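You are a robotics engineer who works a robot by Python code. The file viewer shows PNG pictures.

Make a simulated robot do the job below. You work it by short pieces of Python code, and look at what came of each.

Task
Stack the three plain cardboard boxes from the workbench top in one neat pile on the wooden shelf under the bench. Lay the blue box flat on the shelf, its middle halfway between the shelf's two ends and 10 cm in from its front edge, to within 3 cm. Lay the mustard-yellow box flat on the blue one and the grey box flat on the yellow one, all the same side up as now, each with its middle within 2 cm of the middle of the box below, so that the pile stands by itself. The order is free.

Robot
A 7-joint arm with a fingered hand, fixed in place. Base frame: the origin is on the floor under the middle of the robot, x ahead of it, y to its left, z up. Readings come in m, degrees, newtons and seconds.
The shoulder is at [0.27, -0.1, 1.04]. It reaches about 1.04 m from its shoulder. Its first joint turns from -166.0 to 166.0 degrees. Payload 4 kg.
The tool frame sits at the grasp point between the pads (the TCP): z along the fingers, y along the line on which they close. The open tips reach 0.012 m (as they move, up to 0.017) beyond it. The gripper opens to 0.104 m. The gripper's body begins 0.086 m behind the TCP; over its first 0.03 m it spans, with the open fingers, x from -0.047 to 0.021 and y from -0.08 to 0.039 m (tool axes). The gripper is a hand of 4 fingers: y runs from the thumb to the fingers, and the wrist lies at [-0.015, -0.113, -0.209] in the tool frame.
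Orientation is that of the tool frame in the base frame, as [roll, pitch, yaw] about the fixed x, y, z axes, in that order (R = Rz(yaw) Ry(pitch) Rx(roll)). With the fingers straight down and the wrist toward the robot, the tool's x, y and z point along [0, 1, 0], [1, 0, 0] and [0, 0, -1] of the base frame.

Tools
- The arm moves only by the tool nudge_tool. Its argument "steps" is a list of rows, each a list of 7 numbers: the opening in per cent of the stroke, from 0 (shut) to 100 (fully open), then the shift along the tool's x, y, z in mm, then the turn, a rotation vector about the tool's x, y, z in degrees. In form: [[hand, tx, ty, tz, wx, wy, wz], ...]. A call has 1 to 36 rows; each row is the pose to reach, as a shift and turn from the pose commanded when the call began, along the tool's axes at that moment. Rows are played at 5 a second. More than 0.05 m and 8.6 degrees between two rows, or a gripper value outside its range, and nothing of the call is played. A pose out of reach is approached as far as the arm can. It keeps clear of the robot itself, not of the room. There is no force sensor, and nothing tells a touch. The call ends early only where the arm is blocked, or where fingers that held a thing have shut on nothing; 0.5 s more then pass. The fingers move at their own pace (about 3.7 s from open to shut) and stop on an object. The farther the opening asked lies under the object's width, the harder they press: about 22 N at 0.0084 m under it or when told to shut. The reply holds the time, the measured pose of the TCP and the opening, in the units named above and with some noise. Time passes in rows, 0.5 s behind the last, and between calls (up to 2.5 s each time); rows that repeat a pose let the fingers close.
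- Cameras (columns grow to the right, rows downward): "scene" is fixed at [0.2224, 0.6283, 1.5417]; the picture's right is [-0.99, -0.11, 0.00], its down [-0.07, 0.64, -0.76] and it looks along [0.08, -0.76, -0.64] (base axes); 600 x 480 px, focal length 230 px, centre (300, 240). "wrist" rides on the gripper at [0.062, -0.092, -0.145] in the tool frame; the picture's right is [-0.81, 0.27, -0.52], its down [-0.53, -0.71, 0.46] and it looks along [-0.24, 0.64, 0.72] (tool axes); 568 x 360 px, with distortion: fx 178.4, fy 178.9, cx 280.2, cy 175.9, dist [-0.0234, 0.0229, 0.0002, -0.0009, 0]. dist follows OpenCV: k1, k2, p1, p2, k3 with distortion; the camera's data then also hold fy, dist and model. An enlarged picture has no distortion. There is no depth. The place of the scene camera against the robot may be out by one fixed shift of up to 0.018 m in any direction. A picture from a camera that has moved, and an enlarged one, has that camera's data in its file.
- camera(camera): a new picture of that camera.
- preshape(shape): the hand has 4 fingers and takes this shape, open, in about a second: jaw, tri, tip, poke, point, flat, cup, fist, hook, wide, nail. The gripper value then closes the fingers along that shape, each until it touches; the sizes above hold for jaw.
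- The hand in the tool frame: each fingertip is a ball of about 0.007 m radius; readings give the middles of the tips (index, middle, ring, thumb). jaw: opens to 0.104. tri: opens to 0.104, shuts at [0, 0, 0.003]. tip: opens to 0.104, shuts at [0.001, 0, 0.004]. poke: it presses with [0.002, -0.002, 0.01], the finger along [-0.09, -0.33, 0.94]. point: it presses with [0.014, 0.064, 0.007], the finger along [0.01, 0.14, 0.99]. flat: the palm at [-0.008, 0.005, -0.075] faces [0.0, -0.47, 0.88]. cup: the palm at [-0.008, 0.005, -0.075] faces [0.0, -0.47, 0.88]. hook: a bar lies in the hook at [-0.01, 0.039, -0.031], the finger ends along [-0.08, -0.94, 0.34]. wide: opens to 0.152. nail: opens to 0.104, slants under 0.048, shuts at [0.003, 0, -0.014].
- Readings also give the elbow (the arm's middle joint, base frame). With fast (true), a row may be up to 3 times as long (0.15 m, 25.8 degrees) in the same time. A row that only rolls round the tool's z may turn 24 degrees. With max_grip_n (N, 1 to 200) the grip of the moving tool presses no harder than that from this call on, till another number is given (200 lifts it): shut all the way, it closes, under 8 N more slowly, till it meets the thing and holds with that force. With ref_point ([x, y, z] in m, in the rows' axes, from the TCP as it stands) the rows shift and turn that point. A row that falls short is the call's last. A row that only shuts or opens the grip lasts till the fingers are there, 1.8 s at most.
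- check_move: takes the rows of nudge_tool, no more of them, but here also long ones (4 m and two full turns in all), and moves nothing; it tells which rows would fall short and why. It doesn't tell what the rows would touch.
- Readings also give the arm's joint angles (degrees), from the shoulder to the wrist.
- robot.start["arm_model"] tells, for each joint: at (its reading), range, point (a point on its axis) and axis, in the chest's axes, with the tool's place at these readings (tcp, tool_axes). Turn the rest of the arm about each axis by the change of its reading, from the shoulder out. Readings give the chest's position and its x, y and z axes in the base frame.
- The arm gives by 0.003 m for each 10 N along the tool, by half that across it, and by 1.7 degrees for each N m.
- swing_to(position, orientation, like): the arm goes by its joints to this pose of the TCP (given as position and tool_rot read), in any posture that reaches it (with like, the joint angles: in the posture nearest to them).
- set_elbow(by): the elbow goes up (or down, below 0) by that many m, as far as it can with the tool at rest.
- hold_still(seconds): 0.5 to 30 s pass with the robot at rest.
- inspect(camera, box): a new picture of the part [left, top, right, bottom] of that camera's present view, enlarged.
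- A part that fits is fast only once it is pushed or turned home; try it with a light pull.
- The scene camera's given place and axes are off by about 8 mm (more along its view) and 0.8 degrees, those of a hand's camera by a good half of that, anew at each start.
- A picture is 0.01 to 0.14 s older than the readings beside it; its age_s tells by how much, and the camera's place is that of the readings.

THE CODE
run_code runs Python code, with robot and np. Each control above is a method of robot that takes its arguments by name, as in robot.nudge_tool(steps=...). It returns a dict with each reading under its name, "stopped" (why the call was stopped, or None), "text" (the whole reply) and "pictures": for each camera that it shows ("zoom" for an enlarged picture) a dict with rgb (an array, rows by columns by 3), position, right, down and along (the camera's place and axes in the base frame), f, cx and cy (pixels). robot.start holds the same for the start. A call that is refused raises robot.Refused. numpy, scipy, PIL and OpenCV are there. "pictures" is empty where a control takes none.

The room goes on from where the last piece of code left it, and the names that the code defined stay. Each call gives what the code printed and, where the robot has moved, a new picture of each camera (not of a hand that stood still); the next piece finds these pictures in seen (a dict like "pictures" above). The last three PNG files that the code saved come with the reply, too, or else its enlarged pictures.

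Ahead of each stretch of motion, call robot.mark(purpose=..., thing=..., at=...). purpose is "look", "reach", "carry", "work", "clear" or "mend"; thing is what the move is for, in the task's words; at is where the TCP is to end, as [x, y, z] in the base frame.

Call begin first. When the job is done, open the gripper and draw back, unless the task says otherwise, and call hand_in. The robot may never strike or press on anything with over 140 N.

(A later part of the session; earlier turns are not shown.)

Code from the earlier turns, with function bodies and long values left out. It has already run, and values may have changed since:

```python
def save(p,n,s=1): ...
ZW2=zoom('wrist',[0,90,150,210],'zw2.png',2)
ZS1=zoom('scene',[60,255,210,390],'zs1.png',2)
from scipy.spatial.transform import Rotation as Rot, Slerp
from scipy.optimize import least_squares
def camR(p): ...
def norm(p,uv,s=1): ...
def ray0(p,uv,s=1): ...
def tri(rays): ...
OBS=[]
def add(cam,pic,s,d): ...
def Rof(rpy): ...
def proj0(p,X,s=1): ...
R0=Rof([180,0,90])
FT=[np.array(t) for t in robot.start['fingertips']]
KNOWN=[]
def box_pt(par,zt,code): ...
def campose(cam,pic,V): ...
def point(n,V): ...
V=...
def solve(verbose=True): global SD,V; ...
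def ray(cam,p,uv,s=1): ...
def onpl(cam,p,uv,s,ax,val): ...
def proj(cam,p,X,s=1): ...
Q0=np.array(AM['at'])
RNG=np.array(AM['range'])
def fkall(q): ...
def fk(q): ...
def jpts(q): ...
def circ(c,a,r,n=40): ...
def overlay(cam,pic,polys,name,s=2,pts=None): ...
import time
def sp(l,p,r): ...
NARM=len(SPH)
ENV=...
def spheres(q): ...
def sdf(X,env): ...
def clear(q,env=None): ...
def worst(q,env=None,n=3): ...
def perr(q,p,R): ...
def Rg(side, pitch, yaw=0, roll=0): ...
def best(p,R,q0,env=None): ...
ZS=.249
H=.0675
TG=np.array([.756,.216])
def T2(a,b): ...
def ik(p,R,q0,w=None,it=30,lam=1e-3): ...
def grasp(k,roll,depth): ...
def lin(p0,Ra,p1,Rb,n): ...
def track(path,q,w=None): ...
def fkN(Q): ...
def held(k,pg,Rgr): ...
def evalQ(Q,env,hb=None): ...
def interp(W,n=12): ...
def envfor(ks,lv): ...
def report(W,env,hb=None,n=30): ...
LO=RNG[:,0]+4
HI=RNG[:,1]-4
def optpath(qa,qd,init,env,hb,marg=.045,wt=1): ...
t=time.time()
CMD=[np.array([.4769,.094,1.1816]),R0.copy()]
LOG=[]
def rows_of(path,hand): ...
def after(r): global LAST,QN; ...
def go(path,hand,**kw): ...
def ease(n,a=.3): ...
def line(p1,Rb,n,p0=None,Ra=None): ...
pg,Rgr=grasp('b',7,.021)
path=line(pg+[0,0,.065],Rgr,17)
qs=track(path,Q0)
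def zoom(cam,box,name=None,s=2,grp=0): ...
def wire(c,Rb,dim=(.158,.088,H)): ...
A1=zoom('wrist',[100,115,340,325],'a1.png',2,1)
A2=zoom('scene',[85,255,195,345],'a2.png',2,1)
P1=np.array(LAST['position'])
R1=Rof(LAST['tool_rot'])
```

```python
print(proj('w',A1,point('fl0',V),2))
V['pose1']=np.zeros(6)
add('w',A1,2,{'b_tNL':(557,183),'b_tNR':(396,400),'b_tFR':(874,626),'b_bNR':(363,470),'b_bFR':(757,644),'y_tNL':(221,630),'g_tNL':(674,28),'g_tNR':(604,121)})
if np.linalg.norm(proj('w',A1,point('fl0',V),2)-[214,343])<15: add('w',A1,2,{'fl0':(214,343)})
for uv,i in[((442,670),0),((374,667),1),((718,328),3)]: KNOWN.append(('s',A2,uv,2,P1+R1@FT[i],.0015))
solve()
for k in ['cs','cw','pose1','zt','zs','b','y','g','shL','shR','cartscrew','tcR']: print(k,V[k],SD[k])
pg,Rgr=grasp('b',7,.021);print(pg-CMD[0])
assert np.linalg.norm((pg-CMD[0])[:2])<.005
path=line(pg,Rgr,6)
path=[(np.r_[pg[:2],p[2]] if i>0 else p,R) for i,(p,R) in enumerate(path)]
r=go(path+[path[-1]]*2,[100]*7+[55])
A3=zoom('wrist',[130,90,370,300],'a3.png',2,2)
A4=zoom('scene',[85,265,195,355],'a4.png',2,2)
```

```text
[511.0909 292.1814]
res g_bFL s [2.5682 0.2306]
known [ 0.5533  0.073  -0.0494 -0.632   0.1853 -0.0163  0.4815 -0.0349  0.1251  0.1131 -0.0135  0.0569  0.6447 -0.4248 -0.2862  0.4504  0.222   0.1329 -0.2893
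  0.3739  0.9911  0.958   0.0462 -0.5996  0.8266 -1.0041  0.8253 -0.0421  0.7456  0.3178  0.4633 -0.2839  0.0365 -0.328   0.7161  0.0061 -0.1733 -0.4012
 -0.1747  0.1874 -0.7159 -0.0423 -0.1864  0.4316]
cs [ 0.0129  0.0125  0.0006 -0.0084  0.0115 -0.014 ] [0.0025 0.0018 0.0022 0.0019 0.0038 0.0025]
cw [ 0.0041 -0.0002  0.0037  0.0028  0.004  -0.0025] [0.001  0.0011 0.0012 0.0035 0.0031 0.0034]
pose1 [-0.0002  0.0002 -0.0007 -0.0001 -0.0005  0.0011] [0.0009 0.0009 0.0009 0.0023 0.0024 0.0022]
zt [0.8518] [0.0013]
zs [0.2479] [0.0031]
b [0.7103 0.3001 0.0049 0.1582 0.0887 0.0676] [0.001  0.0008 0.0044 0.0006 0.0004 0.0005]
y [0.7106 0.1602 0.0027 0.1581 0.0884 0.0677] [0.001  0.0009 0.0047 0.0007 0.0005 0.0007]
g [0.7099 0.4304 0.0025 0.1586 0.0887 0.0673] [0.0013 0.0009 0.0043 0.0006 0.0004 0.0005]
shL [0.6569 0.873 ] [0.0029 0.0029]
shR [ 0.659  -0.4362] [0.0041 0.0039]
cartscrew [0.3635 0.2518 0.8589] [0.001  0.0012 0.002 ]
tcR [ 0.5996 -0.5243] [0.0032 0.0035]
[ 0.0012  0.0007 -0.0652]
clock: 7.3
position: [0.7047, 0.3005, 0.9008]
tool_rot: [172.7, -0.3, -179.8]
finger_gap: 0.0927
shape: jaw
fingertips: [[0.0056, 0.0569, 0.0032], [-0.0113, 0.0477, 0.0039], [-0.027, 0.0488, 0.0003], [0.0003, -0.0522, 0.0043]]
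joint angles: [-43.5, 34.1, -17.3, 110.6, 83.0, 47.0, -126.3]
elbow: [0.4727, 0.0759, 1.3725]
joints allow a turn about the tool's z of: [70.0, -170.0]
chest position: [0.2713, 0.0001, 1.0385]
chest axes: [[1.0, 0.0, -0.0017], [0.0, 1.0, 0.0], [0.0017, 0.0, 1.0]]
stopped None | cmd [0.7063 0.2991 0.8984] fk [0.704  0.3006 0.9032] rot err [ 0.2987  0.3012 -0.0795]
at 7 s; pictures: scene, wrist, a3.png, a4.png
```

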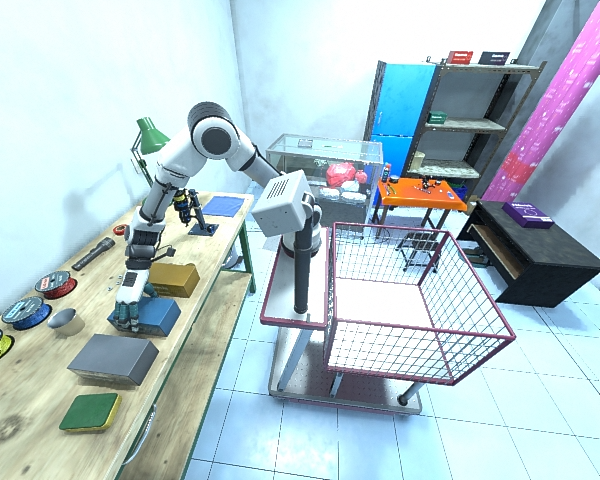

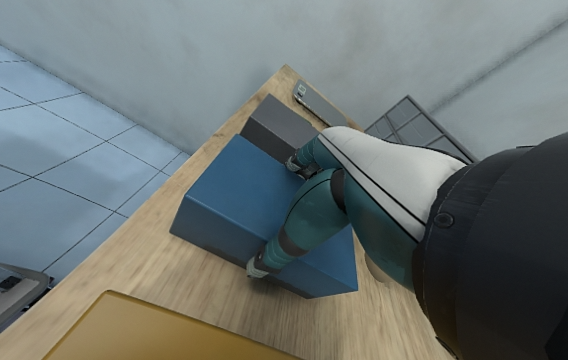

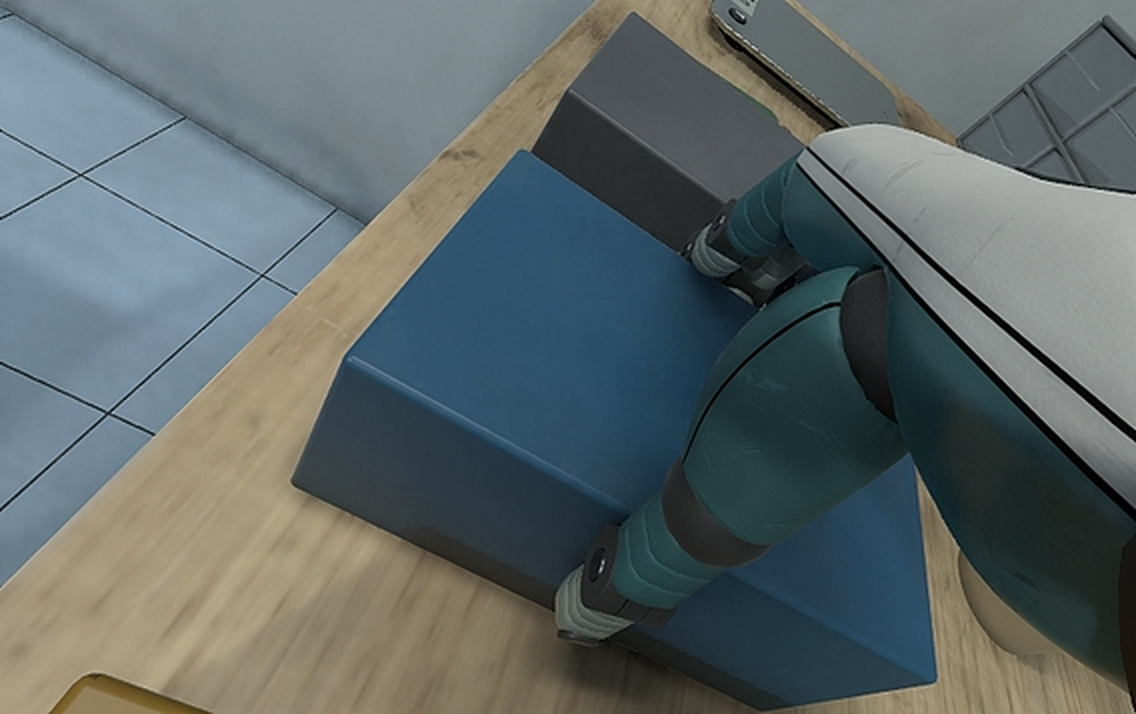

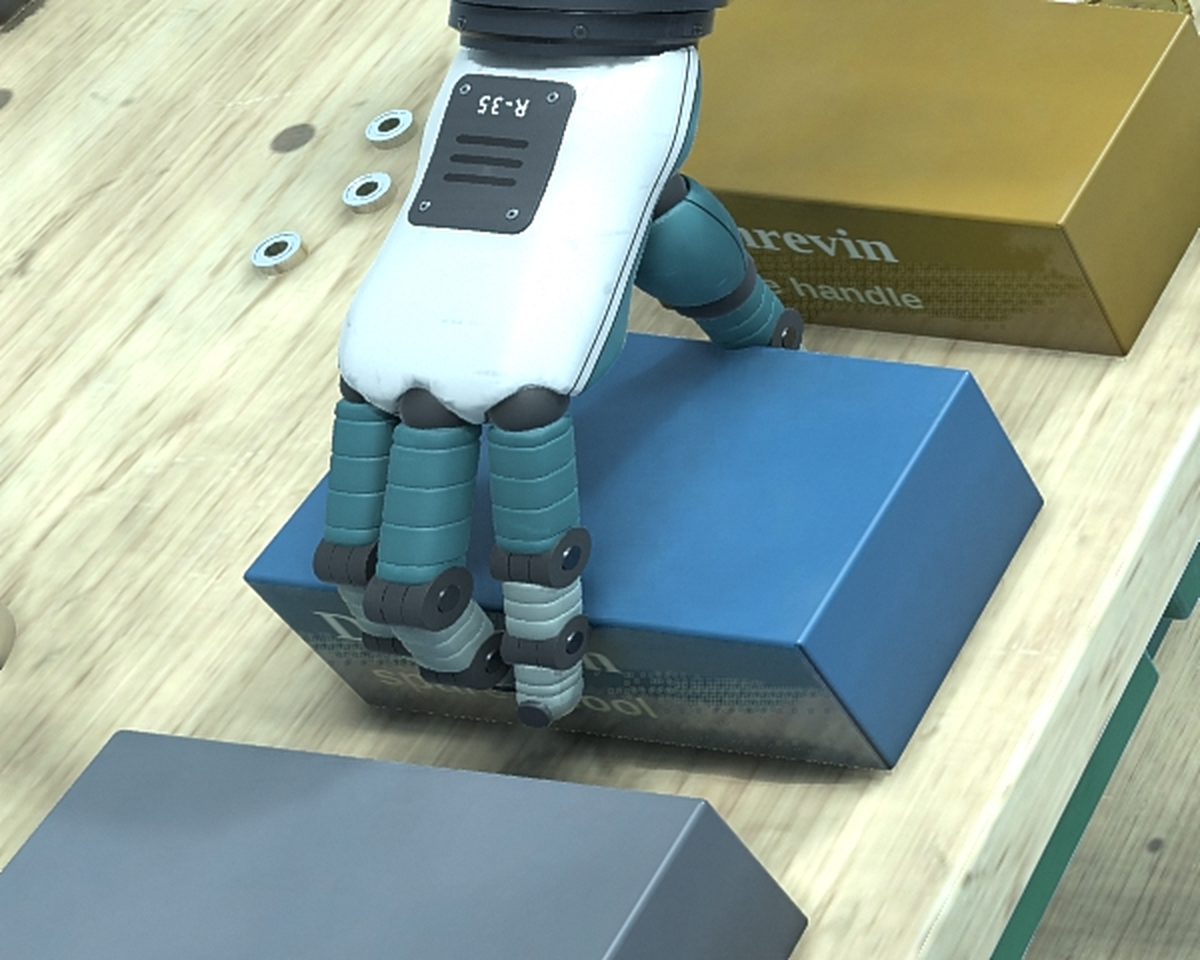

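```python
print('pinv pred',track(path,np.array(LOG[0]['joint angles']))[-1])
PG=np.array(LAST['position']);RG=Rof(LAST['tool_rot'])
TG=np.array([.757,.218]);ZS=.248
robot.mark(purpose='carry',thing='blue box',at=[float(TG[0]),float(TG[1]),.296])
p0=CMD[0].copy()
path=[(p0+[-.03*t*t,0,.10*t],CMD[1]) for t in ease(7)]
r=go(path,55)
A5=zoom('wrist',[130,90,370,300],'a5.png',2,3)
A6=zoom('scene',[65,235,195,345],'a6.png',2,3)
```

```text
pinv pred [ -42.9818   34.5526  -16.7833  110.404    82.8091   46.4666 -126.561 ]
clock: 9.2
position: [0.6763, 0.302, 0.9994]
tool_rot: [172.8, -0.4, -179.7]
finger_gap: 0.0916
shape: jaw
fingertips: [[0.0054, 0.0561, 0.004], [-0.0112, 0.0471, 0.0034], [-0.0274, 0.048, 0.0012], [-0.0009, -0.0515, 0.0035]]
joint angles: [-48.8, 22.5, -20.9, 111.5, 71.5, 47.6, -111.0]
elbow: [0.4097, 0.0396, 1.4156]
joints allow a turn about the tool's z of: [50.0, -170.0]
chest position: [0.2713, 0.0002, 1.0385]
chest axes: [[1.0, 0.0, -0.0017], [0.0, 1.0, -0.0001], [0.0017, 0.0001, 1.0]]
stopped None | cmd [0.6763 0.2991 0.9984] fk [0.6746 0.2996 1.0011] rot err [0.198  0.401  0.0206]
at 9 s; pictures: scene, wrist, a5.png, a6.png
```

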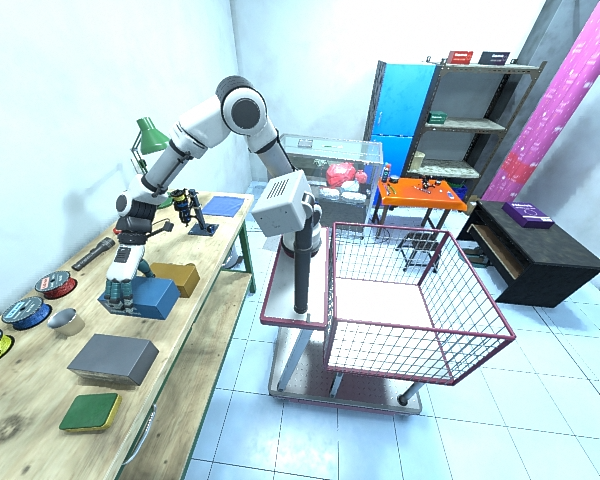

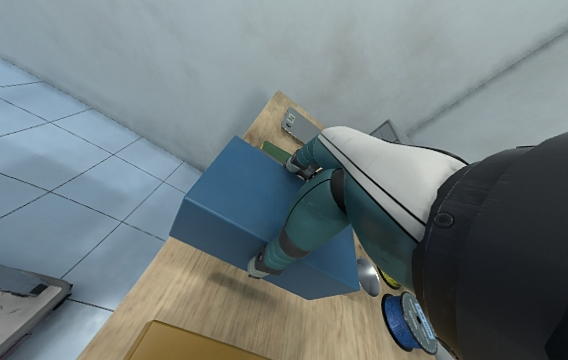

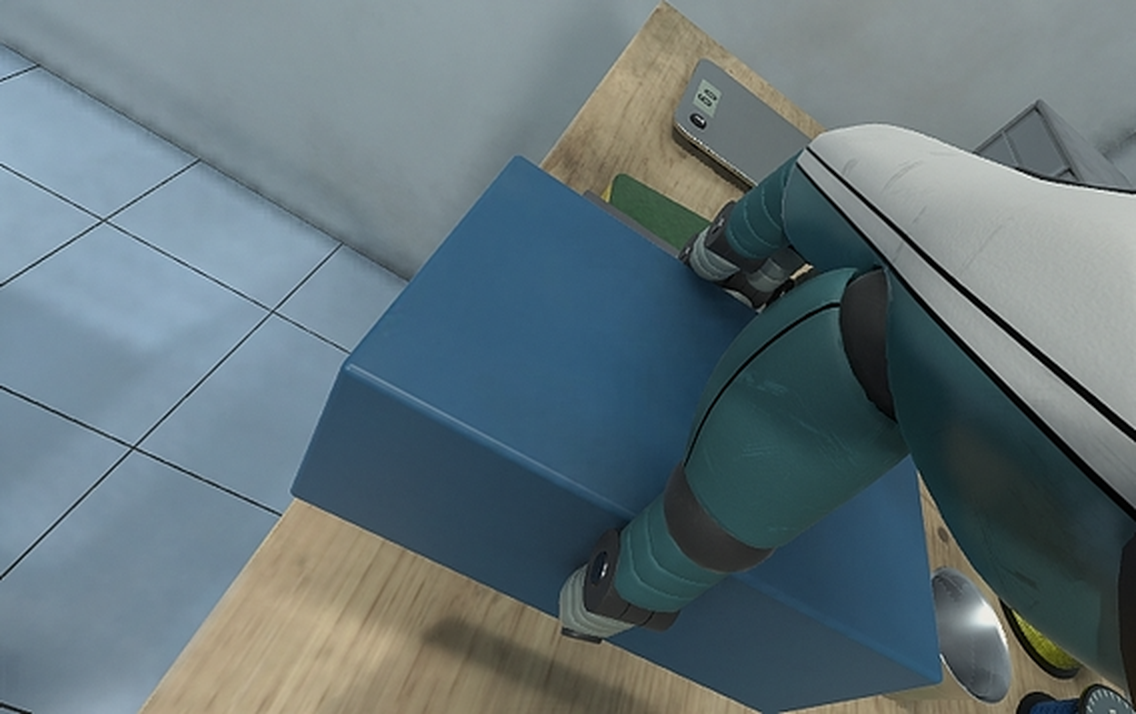

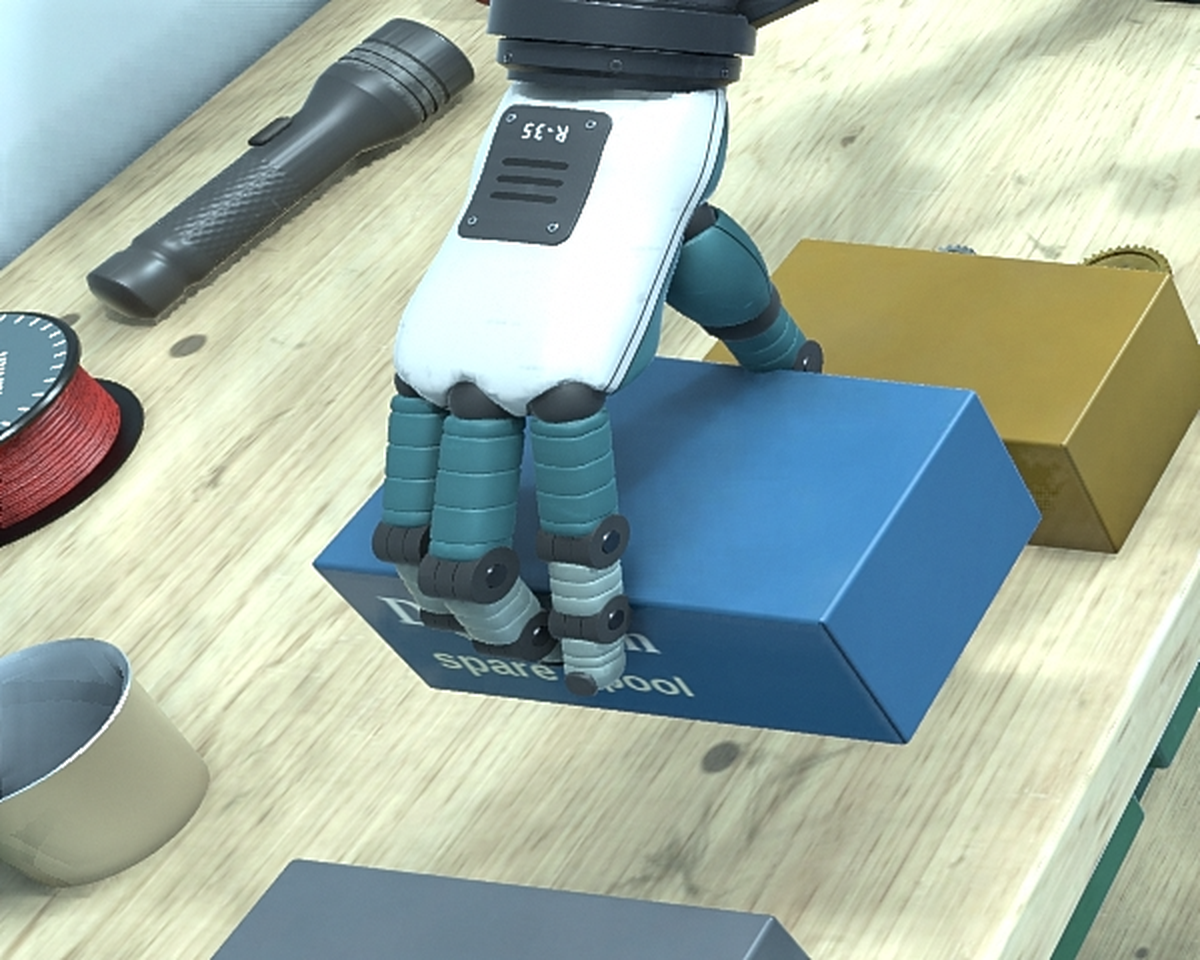

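```python
DIM=np.array([.1583,.0886,.0675])
ENV['mcam']=([.22,.12,1.2],[.35,.285,1.325])
def corner(code): return np.array([1 if code[1]=='F' else -1,1 if code[2]=='L' else -1,1 if code[0]=='t' else -1])*DIM/2
def fitbox(obs,c0,Rb0):
    def res(x):
        Rb=Rot.from_rotvec(x[3:]).as_matrix()@Rb0
        return np.concatenate([proj(cam,pic,x[:3]+Rb@corner(k),s)/s-np.array(uv)/s for cam,pic,s,d in obs for k,uv in d.items()])
    s=least_squares(res,np.r_[c0,0,0,0]);Rb=Rot.from_rotvec(s.x[3:]).as_matrix()@Rb0
    print('box',s.x[:3],'rpy',Rot.from_matrix(Rb).as_euler('xyz',degrees=True),'rms px',np.sqrt((s.fun**2).mean()).round(2));return s.x[:3],Rb
ow=('w',A5,2,{'tNL':(517,154),'tNR':(344,365),'bNR':(290,494),'tFR':(943,683),'bFR':(772,715)})
os_=('s',A6,2,{'tNR':(975,391),'tNL':(822,623),'tFL':(313,565),'bNL':(904,744),'bNR':(1041,521),'bFL':(430,687)})
for o in([ow],[os_],[ow,os_]): c,Rb=fitbox(o,[.68,.3,.98],np.eye(3))
Rt=Rof(LAST['tool_rot']);print(LAST['position'],A5['position']-Rt@[.062,-.092,-.145])
Pt=np.array([.6755,.3005,.9994])
HB=(Rt.T@(c-Pt),Rt.T@Rb);print(HB,held('b',PG,RG))
def Rz(a): return Rot.from_euler('z',a,degrees=True).as_matrix()
def toolfor(c,yaw,hb,tilt=(0,0)):
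    R=Rot.from_rotvec(np.r_[tilt,0],degrees=True).as_matrix()@Rz(yaw)@hb[1].T;return np.array(c)-R@hb[0],R
def plan(qA,hb,lv,env,x0,up=.025,marg=.05):
    pD,RD=toolfor(np.r_[TG,ZS+H*(lv+.5)+up],-90,hb)
    c,qD=best(pD,RD,[-60,108,-25,70,45,-30,20])
    def build(x):
        pC,RC=toolfor(x[7:10]/200,x[10],hb,x[11:13]);qs=track(lin(pD,RD,pC,RC,10),qD)
        return np.vstack([qA,x[:7],qs[-1]]),qs[::-1],pC,RC
    def res(x):
        W,qs,pC,RC=build(x);Q=np.vstack([interp(W,16),qs[1:],qD]);D,tilt,P,R=evalQ(Q,env,hb)
        D=np.concatenate([D[:,:NARM].min(1),D[:,NARM:].min(1)],1)
        return np.r_[(np.maximum(marg-D,0).ravel()/.01)**1.5,tilt/10,np.diff(np.vstack([W,qD]),axis=0).ravel()/50,np.diff(P,axis=0).ravel()/.05,np.maximum(18-np.abs(qs[:,5]),0)/3]
    s=least_squares(res,x0,max_nfev=40,x_scale=10,diff_step=1e-4,bounds=(np.r_[LO,[-1e3]*6],np.r_[HI,[1e3]*6]))
    W,qs,pC,RC=build(s.x);print('cost',s.cost,'C',s.x[7:10]/200,s.x[10:]);report(W,env,hb)
    for q in list(qs[::3])+[qD]: print('   ',q.round(0),worst(q,env))
    return dict(W=W,qD=qD,pC=pC,RC=RC,pD=pD,RD=RD,x=s.x,cost=s.cost)
t=time.time()
env=envfor('yg',0)
PLS=[plan(QN,HB,0,env,np.r_[qb,np.array(pc)*200,yw,1,1]) for qb,pc,yw in[([-20,35,55,110,30,10,-80],[.5,.42,.55],-60),([-45,45,30,95,40,-10,-40],[.55,.35,.45],-85)]]
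print(time.time()-t)
```

```text
box [0.6819 0.3012 0.9854] rpy [-1.5952 -1.4051  0.0389] rms px 0.91
box [0.687  0.2947 0.9774] rpy [ 0.2109 -0.9366  0.298 ] rms px 1.15
box [0.681  0.3    0.9862] rpy [-1.2875 -0.9498  0.1461] rms px 2.4
[0.6763, 0.302, 0.9994] [0.6739 0.3017 1.0007]
(array([-0.0056, -0.0022,  0.013 ]), array([[-0.9997, -0.0032,  0.0235],
       [ 0.0003,  0.989 ,  0.1476],
       [-0.0237,  0.1476, -0.9888]])) (array([-0.0057, -0.0024,  0.0151]), array([[-1.    ,  0.0014,  0.0052],
       [ 0.002 ,  0.9919,  0.1271],
       [-0.005 ,  0.1271, -0.9919]]))
cost 79.41153035271866 C [0.3155 0.5441 0.5217] [ 12.5177 -14.134   10.6438]
 seg 0 to [  3.  12.  67. 137.  41.   8. -76.] [0.435 0.301 0.975] tilt 11 dev 0.02 sink 0.008
      [('mcam', (30, 17), 0.037), ('boxg', (11, 41), 0.04), ('boxy', (7, 62), 0.05), ('top', (15, 67), 0.055), ('deck', (30, 45), 0.064)]
 seg 1 to [-65.  80.  17.  84. -70. -14.  40.] [0.313 0.547 0.536] tilt 18 dev 0.15 sink 0.000
      [('mcam', (0, 17), 0.037), ('top', (12, 62), 0.039), ('deck', (0, 45), 0.064), ('hL', (16, 67), 0.064), ('boxg', (12, 64), 0.069)]
    [-65.  80.  17.  84. -70. -14.  40.] [('mcam', 6, 0.06), ('mast', 3, 0.08), ('deck', 12, 0.108)]
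    [-73.  83.  -7.  96. -21. -36.  27.] [('mast', 4, 0.044), ('deck', 12, 0.057), ('mcam', 6, 0.058)]
    [-69.  93. -13.  94.   6. -42.  29.] [('deck', 11, 0.048), ('mast', 3, 0.063), ('top', 12, 0.075)]
    [-62. 105. -19.  79.  34. -33.  29.] [('deck', 8, 0.032), ('top', 11, 0.034), ('drawer', 15, 0.069)]
    [-60. 110. -22.  70.  49. -28.  23.] [('top', 10, 0.028), ('deck', 6, 0.028), ('shelf', 27, 0.053)]
cost 79.91437307886571 C [0.317  0.5462 0.5207] [  9.8511 -13.5526  11.7338]
 seg 0 to [  0.  12.  65. 135.  34.  11. -71.] [0.433 0.307 0.979] tilt 13 dev 0.02 sink 0.011
      [('mcam', (30, 17), 0.038), ('boxg', (10, 41), 0.04), ('boxy', (9, 58), 0.05), ('top', (14, 67), 0.055), ('deck', (30, 45), 0.068)]
 seg 1 to [-66.  80.  16.  84. -64. -15.  37.] [0.315 0.549 0.535] tilt 18 dev 0.14 sink 0.000
      [('mcam', (0, 17), 0.038), ('top', (12, 62), 0.04), ('hL', (15, 67), 0.065), ('deck', (0, 45), 0.068), ('boxg', (12, 64), 0.071)]
    [-66.  80.  16.  84. -64. -15.  37.] [('mcam', 6, 0.057), ('mast', 3, 0.077), ('deck', 12, 0.107)]
    [-73.  83.  -7.  96. -19. -36.  27.] [('mast', 4, 0.044), ('deck', 12, 0.057), ('mcam', 6, 0.059)]
    [-69.  93. -13.  94.   6. -41.  30.] [('deck', 11, 0.048), ('mast', 3, 0.063), ('top', 12, 0.075)]
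    [-62. 105. -19.  79.  34. -33.  29.] [('deck', 8, 0.031), ('top', 11, 0.034), ('drawer', 15, 0.069)]
    [-60. 110. -22.  70.  49. -28.  23.] [('top', 10, 0.028), ('deck', 6, 0.028), ('shelf', 27, 0.053)]
12.596774816513062
at 9 s; pictures: none, as the robot has not moved
```

```python
def plan(qA,hb,lv,env,qBs,c0,up=.025,marg=.05,lo=(.5,.24,.07,-100),hi=(.62,.42,.24,-65)):
    zc=ZS+H*(lv+.5)
    pD,RD=toolfor(np.r_[TG,zc+up],-90,hb)
    c,qD=best(pD,RD,[-60,108,-25,70,45,-30,20]);n=len(qBs)
    def build(x):
        pC,RC=toolfor(x[:3]/200+[0,0,zc],x[3],hb,x[4:6]);qs=track(lin(pD,RD,pC,RC,10),qD)
        return np.vstack([qA,x[6:].reshape(-1,7),qs[-1]]),qs[::-1],pC,RC
    def res(x):
        W,qs,pC,RC=build(x);Q=np.vstack([interp(W,16),qs[1:],qD]);D,tilt,P,R=evalQ(Q,env,hb)
        D=np.concatenate([D[:,:NARM].min(1),D[:,NARM:].min(1)],1)
        return np.r_[(np.maximum(marg-D,0).ravel()/.01)**1.5,tilt/10,np.diff(np.vstack([W,qD]),axis=0).ravel()/50,np.diff(P,axis=0).ravel()/.05,np.maximum(20-np.abs(qs[:,5]),0)/3]
    sc=np.array([200,200,200,1])
    s=least_squares(res,np.r_[np.array(c0)*sc,1,1,np.ravel(qBs)],max_nfev=50,x_scale=10,diff_step=1e-4,bounds=(np.r_[lo*sc,-8,-8,np.tile(LO,n)],np.r_[hi*sc,8,8,np.tile(HI,n)]))
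    W,qs,pC,RC=build(s.x);print('cost',s.cost,'C',s.x[:4]/sc,s.x[4:6]);report(W,env,hb)
    for q in list(qs[::3])+[qD]: print('   ',q.round(0),worst(q,env))
    return dict(W=W,qD=qD,pC=pC,RC=RC,pD=pD,RD=RD,x=s.x,cost=s.cost)
t=time.time()
PLS=[plan(QN,HB,0,env,qb,[.52,.4,.2,-70]) for qb in([[-20,35,55,110,30,10,-80]],[[-65,35,5,100,40,20,-60]],[[-20,20,40,125,40,20,-80],[-60,70,25,105,40,-50,-20]])]
print(time.time()-t)
```

```text
cost 105.73323873230947 C [  0.5583   0.3429   0.1892 -65.0016] [2.5636 7.2413]
 seg 0 to [ 10.  15.  77. 136.  25.  22. -86.] [0.399 0.274 0.973] tilt 17 dev 0.03 sink 0.014
      [('boxg', (11, 68), 0.034), ('mcam', (30, 17), 0.04), ('deck', (30, 47), 0.045), ('top', (14, 67), 0.046), ('boxy', (5, 54), 0.048)]
 seg 1 to [-73.  83. -11. 107.  22. -44.  32.] [0.558 0.347 0.485] tilt 28 dev 0.09 sink 0.000
      [('top', (12, 69), 0.037), ('deck', (30, 14), 0.039), ('mcam', (0, 17), 0.04), ('mast', (30, 4), 0.044), ('hL', (16, 39), 0.052)]
    [-73.  83. -11. 107.  22. -44.  32.] [('deck', 14, 0.039), ('mast', 4, 0.044), ('mcam', 6, 0.057)]
    [-69.  90. -13.  99.  26. -41.  32.] [('deck', 11, 0.048), ('mast', 3, 0.063), ('top', 12, 0.075)]
    [-65.  98. -16.  89.  33. -37.  31.] [('top', 12, 0.042), ('deck', 8, 0.052), ('drawer', 17, 0.073)]
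    [-61. 107. -20.  76.  43. -31.  26.] [('top', 10, 0.028), ('deck', 8, 0.034), ('drawer', 15, 0.059)]
    [-60. 110. -22.  70.  49. -28.  23.] [('top', 10, 0.028), ('deck', 6, 0.028), ('shelf', 27, 0.053)]
cost 95.84142249887175 C [  0.5963   0.321    0.1549 -65.0001] [7.3073 3.3076]
 seg 0 to [-28.  25.  61.  91.  22.  52. -88.] [0.322 0.488 1.181] tilt 15 dev 0.06 sink 0.000
      [('boxg', (3, 60), 0.034), ('mcam', (30, 23), 0.046), ('boxy', (0, 50), 0.059), ('top', (0, 47), 0.098), ('drawer', (0, 52), 0.132)]
 seg 1 to [-70.  90. -13. 104.  19. -53.  36.] [0.595 0.324 0.451] tilt 23 dev 0.15 sink 0.000
      [('deck', (30, 11), 0.036), ('mcam', (17, 4), 0.038), ('top', (17, 21), 0.041), ('hL', (18, 26), 0.042), ('mast', (30, 3), 0.058)]
    [-70.  90. -13. 104.  19. -53.  36.] [('deck', 11, 0.036), ('mast', 3, 0.058), ('cartleg', 12, 0.068)]
    [-67.  95. -14.  96.  24. -47.  35.] [('deck', 10, 0.054), ('top', 12, 0.06), ('mast', 3, 0.073)]
    [-64. 101. -17.  87.  32. -40.  32.] [('top', 11, 0.037), ('deck', 8, 0.042), ('drawer', 17, 0.073)]
    [-61. 107. -21.  75.  43. -31.  26.] [('top', 10, 0.027), ('deck', 8, 0.035), ('drawer', 15, 0.059)]
    [-60. 110. -22.  70.  49. -28.  23.] [('top', 10, 0.028), ('deck', 6, 0.028), ('shelf', 27, 0.053)]
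cost 52.05551995819261 C [  0.5941   0.3648   0.197  -65.0156] [3.4614 3.0958]
 seg 0 to [-36.  12.  26. 112.  53.  39. -90.] [0.435 0.418 1.093] tilt 2 dev 0.02 sink 0.000
      [('boxg', (4, 67), 0.043), ('mcam', (30, 23), 0.049), ('boxy', (0, 50), 0.059), ('top', (0, 47), 0.098), ('drawer', (0, 52), 0.132)]
 seg 1 to [-50.  68.  44. 101.  48. -53. -58.] [0.425 0.576 0.719] tilt 2 dev 0.05 sink 0.000
      [('top', (17, 67), 0.047), ('mcam', (15, 6), 0.047), ('hL', (21, 67), 0.061), ('boxg', (10, 62), 0.084), ('drawer', (18, 67), 0.103)]
 seg 2 to [-74.  83. -14. 103.  25. -42.  30.] [0.593 0.369 0.492] tilt 5 dev 0.06 sink 0.000
      [('mast', (30, 4), 0.04), ('deck', (30, 12), 0.047), ('mcam', (20, 6), 0.047), ('cartleg', (22, 17), 0.064), ('hL', (1, 69), 0.085)]
    [-74.  83. -14. 103.  25. -42.  30.] [('mast', 4, 0.04), ('deck', 12, 0.047), ('mcam', 6, 0.06)]
    [-70.  91. -15.  96.  29. -40.  30.] [('deck', 11, 0.051), ('mast', 3, 0.06), ('top', 12, 0.073)]
    [-66.  98. -17.  87.  35. -37.  29.] [('top', 12, 0.042), ('deck', 8, 0.047), ('drawer', 17, 0.067)]
    [-61. 107. -21.  75.  44. -31.  26.] [('top', 10, 0.028), ('deck', 8, 0.033), ('drawer', 15, 0.059)]
    [-60. 110. -22.  70.  49. -28.  23.] [('top', 10, 0.028), ('deck', 6, 0.028), ('shelf', 27, 0.053)]
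24.325403928756714
at 9 s; pictures: none, as the robot has not moved
```

```python
def swing(q,p=None,R=None,tol=5):
    if p is None: p,R=fk(q)
    r=robot.swing_to(position=[float(v) for v in p],orientation=[float(v) for v in Rot.from_matrix(R).as_euler('xyz',degrees=True)],like=[float(v) for v in q])
    CMD[:]=[np.array(p),R];after(r);print('joint err',QN-q)
    assert r['stopped'] is None and np.abs(QN-q).max()<tol
    return r
PB=PLS[2]
swing(PB['W'][1])
assert LAST['finger_gap']>.085
swing(PB['W'][2])
```

```text
clock: 11.2
position: [0.4358, 0.418, 1.0932]
tool_rot: [171.0, -0.1, -156.7]
finger_gap: 0.0923
shape: jaw
fingertips: [[0.0054, 0.0561, 0.004], [-0.0106, 0.047, 0.0056], [-0.0268, 0.0481, -0.0005], [0.0, -0.0526, 0.003]]
joint angles: [-37.7, 11.4, 24.2, 111.7, 52.4, 39.8, -89.3]
elbow: [0.354, -0.0136, 1.4485]
chest position: [0.2712, 0.0002, 1.0385]
chest axes: [[1.0, 0.0, -0.0015], [0.0, 1.0, -0.0001], [0.0015, 0.0001, 1.0]]
stopped None | cmd [0.435  0.4181 1.0927] fk [0.4342 0.4183 1.0942] rot err [-0.099  -0.0765  0.1121]
joint err [-1.5982 -0.2408 -1.6488 -0.2196 -0.2005  0.3824  0.3332]
clock: 14.7
position: [0.425, 0.575, 0.7198]
tool_rot: [171.2, 0.5, 145.1]
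finger_gap: 0.0923
shape: jaw
fingertips: [[0.0057, 0.0547, 0.0038], [-0.0106, 0.047, 0.0056], [-0.0269, 0.0471, 0.0002], [0.0, -0.0526, 0.003]]
joint angles: [-51.8, 66.2, 41.2, 101.5, 48.8, -50.8, -56.3]
elbow: [0.4954, 0.2306, 1.1833]
chest position: [0.2722, 0.0009, 1.0378]
chest axes: [[1.0, 0.0001, -0.0016], [-0.0001, 1.0, -0.0009], [0.0016, 0.0009, 1.0]]
stopped None | cmd [0.4251 0.5755 0.7189] fk [0.4246 0.5747 0.7206] rot err [-0.1394  0.1083  0.1209]
joint err [-1.651  -1.7214 -2.6086  0.2066  0.7071  1.9628  1.6571]
at 15 s; pictures: scene, wrist
```

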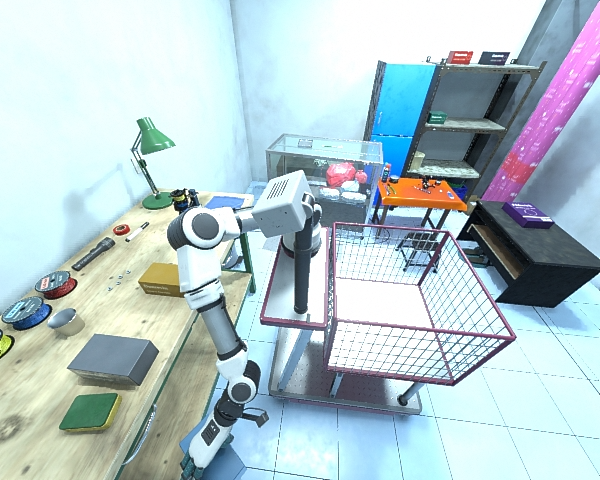

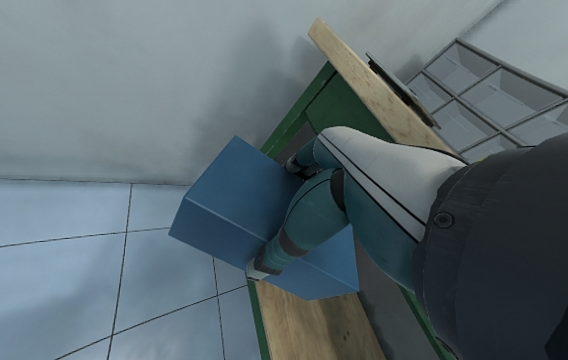

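```python
B1=zoom('wrist',[200,10,460,360],'b1.png',2,4)
report([QN,PB['W'][3]],env,HB)
swing(PB['W'][3],PB['pC'],PB['RC'])
B2=zoom('wrist',[100,20,460,360],'b2.png',2,5)
B3=zoom('scene',[150,215,330,440],'b3.png',2,5)
```

```text
seg 0 to [-74.  83. -14. 103.  25. -42.  30.] [0.593 0.369 0.492] tilt 5 dev 0.05 sink 0.000
      [('mast', (30, 4), 0.04), ('mcam', (17, 6), 0.041), ('deck', (30, 12), 0.047), ('cartleg', (23, 17), 0.066), ('hL', (2, 69), 0.083)]
clock: 17.0
position: [0.5924, 0.3681, 0.4914]
tool_rot: [173.1, -5.9, 115.1]
finger_gap: 0.0923
shape: jaw
fingertips: [[0.0057, 0.0547, 0.0038], [-0.0106, 0.047, 0.0056], [-0.0269, 0.0471, 0.0002], [0.0, -0.0526, 0.003]]
joint angles: [-72.6, 82.7, -12.4, 103.4, 24.8, -42.8, 28.2]
elbow: [0.4034, 0.3019, 1.0537]
chest position: [0.2722, 0.0008, 1.0378]
chest axes: [[1.0, 0.0, -0.0016], [0.0, 1.0, -0.0008], [0.0016, 0.0008, 1.0]]
stopped None | cmd [0.5928 0.3689 0.4924] fk [0.5935 0.3691 0.495 ] rot err [-0.0121  0.2745  0.0406]
joint err [ 1.2897 -0.6215  1.1961  0.2678  0.0672 -0.5313 -1.6677]
at 17 s; pictures: scene, wrist, b1.png, b2.png, b3.png
```

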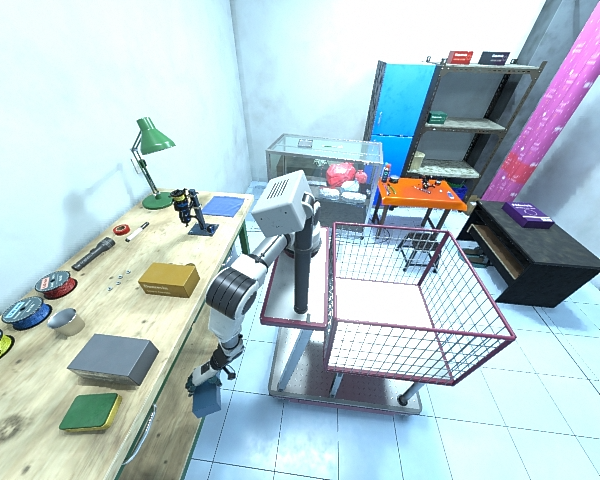

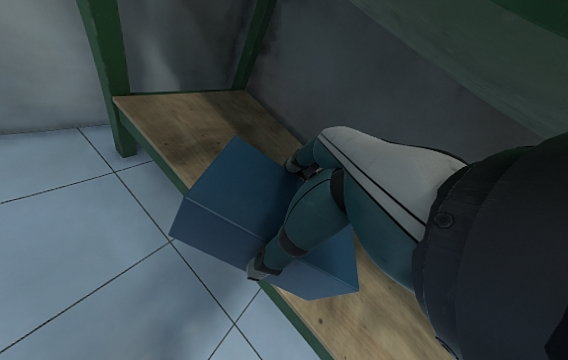

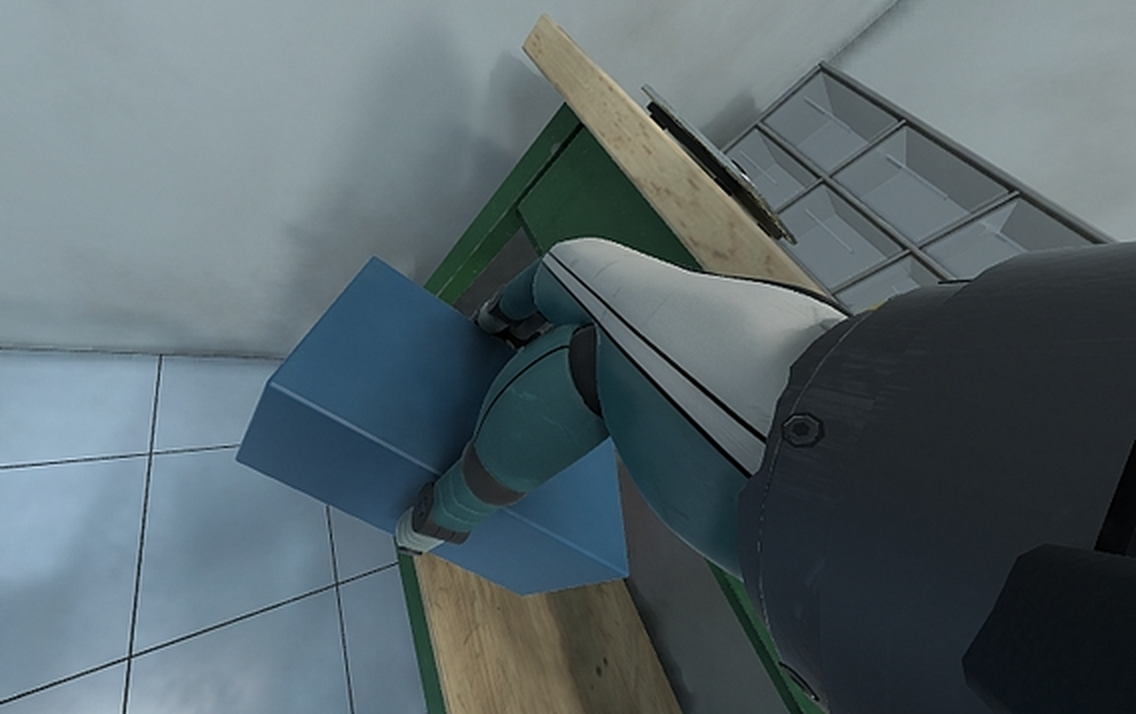

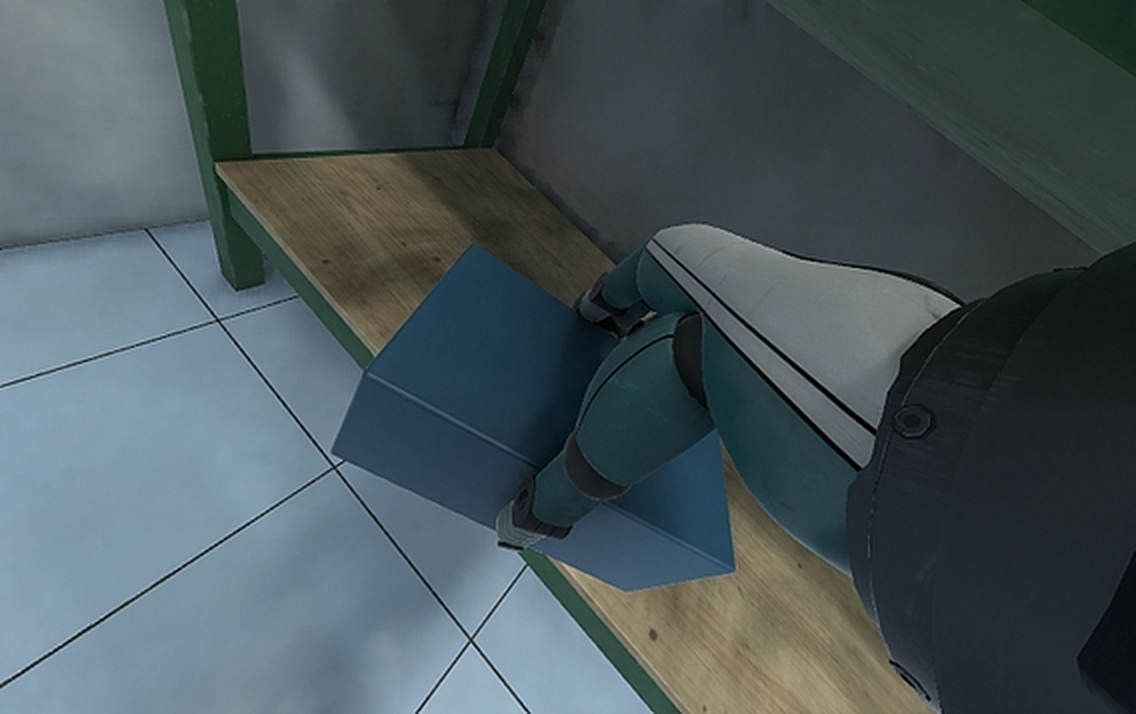

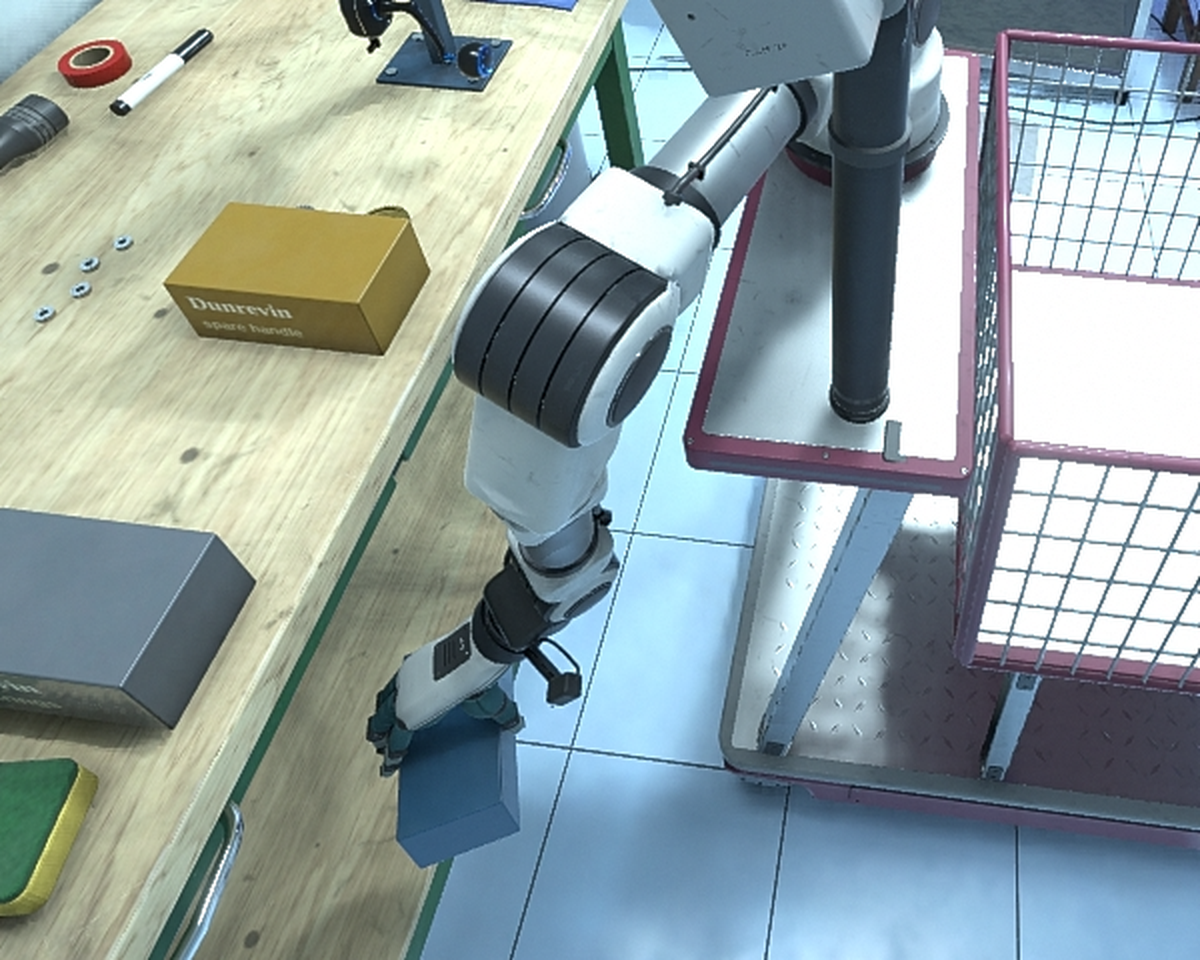

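```python
for n in ['shL','fl0','fl1','fl2','sh5','flLegL']: print(n,proj('w',B2,point(n,V),2),proj('w',B1,point(n,V),2))
V['pose4']=np.zeros(6);V['pose5']=np.zeros(6)
add('w',B2,2,{'shL':(215,162),'fl0':(218,320),'fl1':(337,466),'fl2':(471,640),'sh5':(653,634),'sh8':(326,261),'sh9':(436,259)})
add('w',ZW2,2,{'sh8':(575,510),'sh9':(774,431)})
add('w',B1,2,{'fl0':(336,584),'fl7':(130,657)});add('w',A1,2,{'fl7':(214,343)})
solve()
for k in ['cs','cw','pose5','zt','zs','y','g','shL','shR','cartscrew','tcR']: print(k,V[k],SD[k])
print('front edge',[onpl('w',B2,u,2,2,V['zs'][0]) for u in[(375,352),(556,562),(686,712)]])
for xd in(.64,.65,.66): print(xd,[onpl('w',B1,u,2,0,xd) for u in[(517,207)]],[onpl('w',B2,u,2,0,xd) for u in[(1022,0),(1135,78)]],onpl('s',ZS1,(1008,520),2,0,xd))
path=line(PB['pD'],PB['RD'],14);qs=track(path,QN)
for q in qs[1::2]: print(q.round(1),worst(q,env),jpts(q)[0][3])
```

```text
shL [216.4474 163.0001] [377.4737 373.1009]
fl0 [218.5477 320.6907] [319.259  439.3942]
fl1 [333.4147 468.6519] [336.2286 586.5933]
fl2 [469.6931 641.7676] [362.5224 805.3785]
sh5 [653.0418 634.3467] [514.6548 916.5994]
flLegL [235.3411 291.6998] [334.8457 420.1556]
res g_bFL s [2.6214 0.3182]
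res fl0 w [ -8.8934 -88.9433]
known [ 0.4922 -0.0229 -0.0764 -0.7755  0.1457 -0.0866  0.4451 -0.1052  0.198   0.0811  0.0527  0.0354  0.6969 -0.4506 -0.26    0.5982  0.2529  0.2877 -0.1802
  0.5207  1.0415  1.0205  0.1095 -0.55    0.7367 -0.9308  0.7884  0.0195  0.7477  0.5065  0.4556 -0.2165  0.015  -0.2525  0.6405 -0.5374 -0.217  -0.42
  0.1081  0.0257 -0.5833  0.0951 -0.3499  0.3127 -0.4469  0.4059  0.0363  1.0308  1.0602  0.9273  0.2372 -0.2982 -0.1367 -0.7851  0.1155 -0.5693]
cs [ 0.0135  0.0133  0.0014 -0.0077  0.0103 -0.013 ] [0.0024 0.0016 0.002  0.0018 0.0035 0.0021]
cw [ 0.0039  0.0001  0.0037  0.0044  0.004  -0.0019] [0.0009 0.001  0.0011 0.0031 0.0029 0.0032]
pose5 [ 0.0002 -0.0003 -0.0001 -0.0021  0.0003 -0.0015] [0.0009 0.001  0.0009 0.0022 0.0022 0.0022]
zt [0.8521] [0.0012]
zs [0.2486] [0.0024]
y [0.7109 0.1601 0.0026 0.1581 0.0884 0.0676] [0.001  0.0008 0.0044 0.0007 0.0005 0.0007]
g [0.71   0.4302 0.0029 0.1586 0.0887 0.0672] [0.0011 0.0008 0.004  0.0006 0.0004 0.0005]
shL [0.6575 0.872 ] [0.0024 0.0026]
shR [ 0.6606 -0.4365] [0.0039 0.0035]
cartscrew [0.3639 0.2515 0.8586] [0.001  0.0012 0.002 ]
tcR [ 0.6003 -0.5244] [0.003  0.0033]
front edge [array([0.6541, 0.5511, 0.2486]), array([0.655 , 0.2644, 0.2486]), array([0.6561, 0.0922, 0.2486])]
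0.64 [array([0.64  , 0.8583, 0.6963])] [array([0.64  , 0.3582, 0.6697]), array([0.64  , 0.3271, 0.6694])] [0.64   0.2444 0.7213]
0.65 [array([0.65  , 0.8686, 0.6917])] [array([0.65  , 0.3578, 0.6721]), array([0.65  , 0.3248, 0.6718])] [0.65   0.2354 0.7025]
0.66 [array([0.66  , 0.8789, 0.687 ])] [array([0.66  , 0.3574, 0.6746]), array([0.66  , 0.3225, 0.6742])] [0.66   0.2264 0.6838]
[-72.1  84.2 -12.6 102.2  25.7 -42.7  28.3] [('deck', 12, 0.048), ('mast', 4, 0.049), ('mcam', 6, 0.067)] [0.4098 0.3031 1.0441]
[-70.1  87.8 -13.4  99.   27.6 -41.9  28.7] [('deck', 12, 0.051), ('mast', 3, 0.058), ('top', 15, 0.081)] [0.424  0.2973 1.0179]
[-67.3  92.8 -14.7  93.6  30.9 -40.   28.7] [('top', 12, 0.057), ('deck', 11, 0.061), ('mast', 3, 0.07)] [0.4426 0.2856 0.9807]
[-64.5  98.1 -16.3  87.1  35.  -37.3  27.9] [('top', 12, 0.037), ('deck', 8, 0.052), ('drawer', 17, 0.066)] [0.4591 0.2698 0.9427]
[-61.8 103.7 -18.5  79.3  40.7 -33.5  25.9] [('top', 11, 0.026), ('deck', 8, 0.039), ('drawer', 16, 0.063)] [0.4725 0.2496 0.9033]
[-59.8 108.  -20.6  72.7  46.5 -30.2  23.1] [('top', 10, 0.023), ('deck', 6, 0.036), ('drawer', 15, 0.055)] [0.4797 0.232  0.8736]
[-59.2 109.6 -21.5  70.3  48.9 -29.   21.7] [('top', 10, 0.024), ('deck', 6, 0.031), ('shelf', 27, 0.053)] [0.4817 0.2254 0.8634]
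at 17 s; pictures: none, as the robot has not moved
```

```python
OBS[:]=[(('fl1',)+o[1:] if (o[0]=='fl0' and o[2] is B1) else o) for o in OBS]
solve()
for k in ['zt','zs','shL','shR','fl6','fl7']: print(k,V[k],SD[k])
ENV['drawer']=([.652,-.46,.676],[1.2,.9,.82]);ENV['top']=([.596,-.53,.812],[1.25,1.0,.853]);env=envfor('yg',0)
ZS=V['zs'][0];TG=np.array([.7565,.218])
pD,RD=toolfor(np.r_[TG,ZS+H/2+.025],-90,HB)
pm,Rm=lin(CMD[0],CMD[1],pD,RD,50)[38]
path=line(pm,Rm,12);qs=track(path,QN)
print(robot.check_move(steps=rows_of(path+[(pD,RD),(pD-[0,0,.03],RD)],55))['text'])
r=go(path,55);print('pred',qs[-1],QN-qs[-1],worst(QN,env))
B4=zoom('wrist',[100,60,400,360],'b4.png',2,6)
B5=zoom('scene',[150,255,300,400],'b5.png',2,6)
```

```text
res g_bFL s [2.5613 0.2265]
known [ 0.515   0.0222 -0.074  -0.6835  0.1489 -0.0553  0.4381 -0.0744  0.06    0.1132 -0.0671  0.0512  0.6202 -0.3786 -0.2512  0.4362  0.2495  0.1256 -0.3226
  0.349   0.9573  0.9637  0.0213 -0.6117  0.8813 -0.9796  0.8406 -0.0722  0.7684  0.0786  0.4317 -0.2348  0.0501 -0.3406  0.7592  0.1411 -0.5948 -0.1622
 -0.1898  0.2442 -0.6691 -0.013  -0.2271  0.5641  0.0516 -0.1228  0.0288 -0.2737 -0.1361 -0.169  -0.0401  0.114  -0.0926  0.0336  0.425  -0.2177]
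zt [0.8516] [0.0012]
zs [0.2478] [0.0023]
shL [0.6567 0.8733] [0.0024 0.0025]
shR [ 0.6582 -0.4361] [0.0038 0.0034]
fl6 [0.3119 0.5336] [0.0021 0.0021]
fl7 [0.3125 0.5351] [0.0028 0.0028]
every row is in reach
fingertips at the last pose, as now bent (base frame): [[0.812, 0.229, 0.294], [0.804, 0.212, 0.292], [0.803, 0.196, 0.295], [0.705, 0.223, 0.279]]
clock: 19.9
position: [0.7221, 0.2547, 0.3573]
tool_rot: [171.8, -2.3, 95.7]
finger_gap: 0.0923
shape: jaw
fingertips: [[0.0057, 0.0547, 0.0038], [-0.0106, 0.047, 0.0056], [-0.0269, 0.0471, 0.0002], [0.0, -0.0526, 0.003]]
joint angles: [-62.1, 102.7, -18.1, 80.8, 40.0, -34.5, 26.0]
elbow: [0.471, 0.2508, 0.9084]
joints allow a turn about the tool's z of: [300.0, -240.0]
chest position: [0.2724, 0.0006, 1.0378]
chest axes: [[1.0, 0.0, -0.0017], [0.0, 1.0, -0.0005], [0.0017, 0.0005, 1.0]]
stopped None | cmd [0.7206 0.2553 0.3578] fk [0.7215 0.2546 0.3603] rot err [ 0.0483 -0.1633  0.0298]
pred [-62.125  102.9466 -18.1569  80.4032  39.8716 -34.0612  26.1981] [ 0.025  -0.2466  0.0569  0.3968  0.1284 -0.4388 -0.1981] [('top', 11, 0.028), ('deck', 8, 0.041), ('drawer', 17, 0.059)]
at 20 s; pictures: scene, wrist, b4.png, b5.png
```

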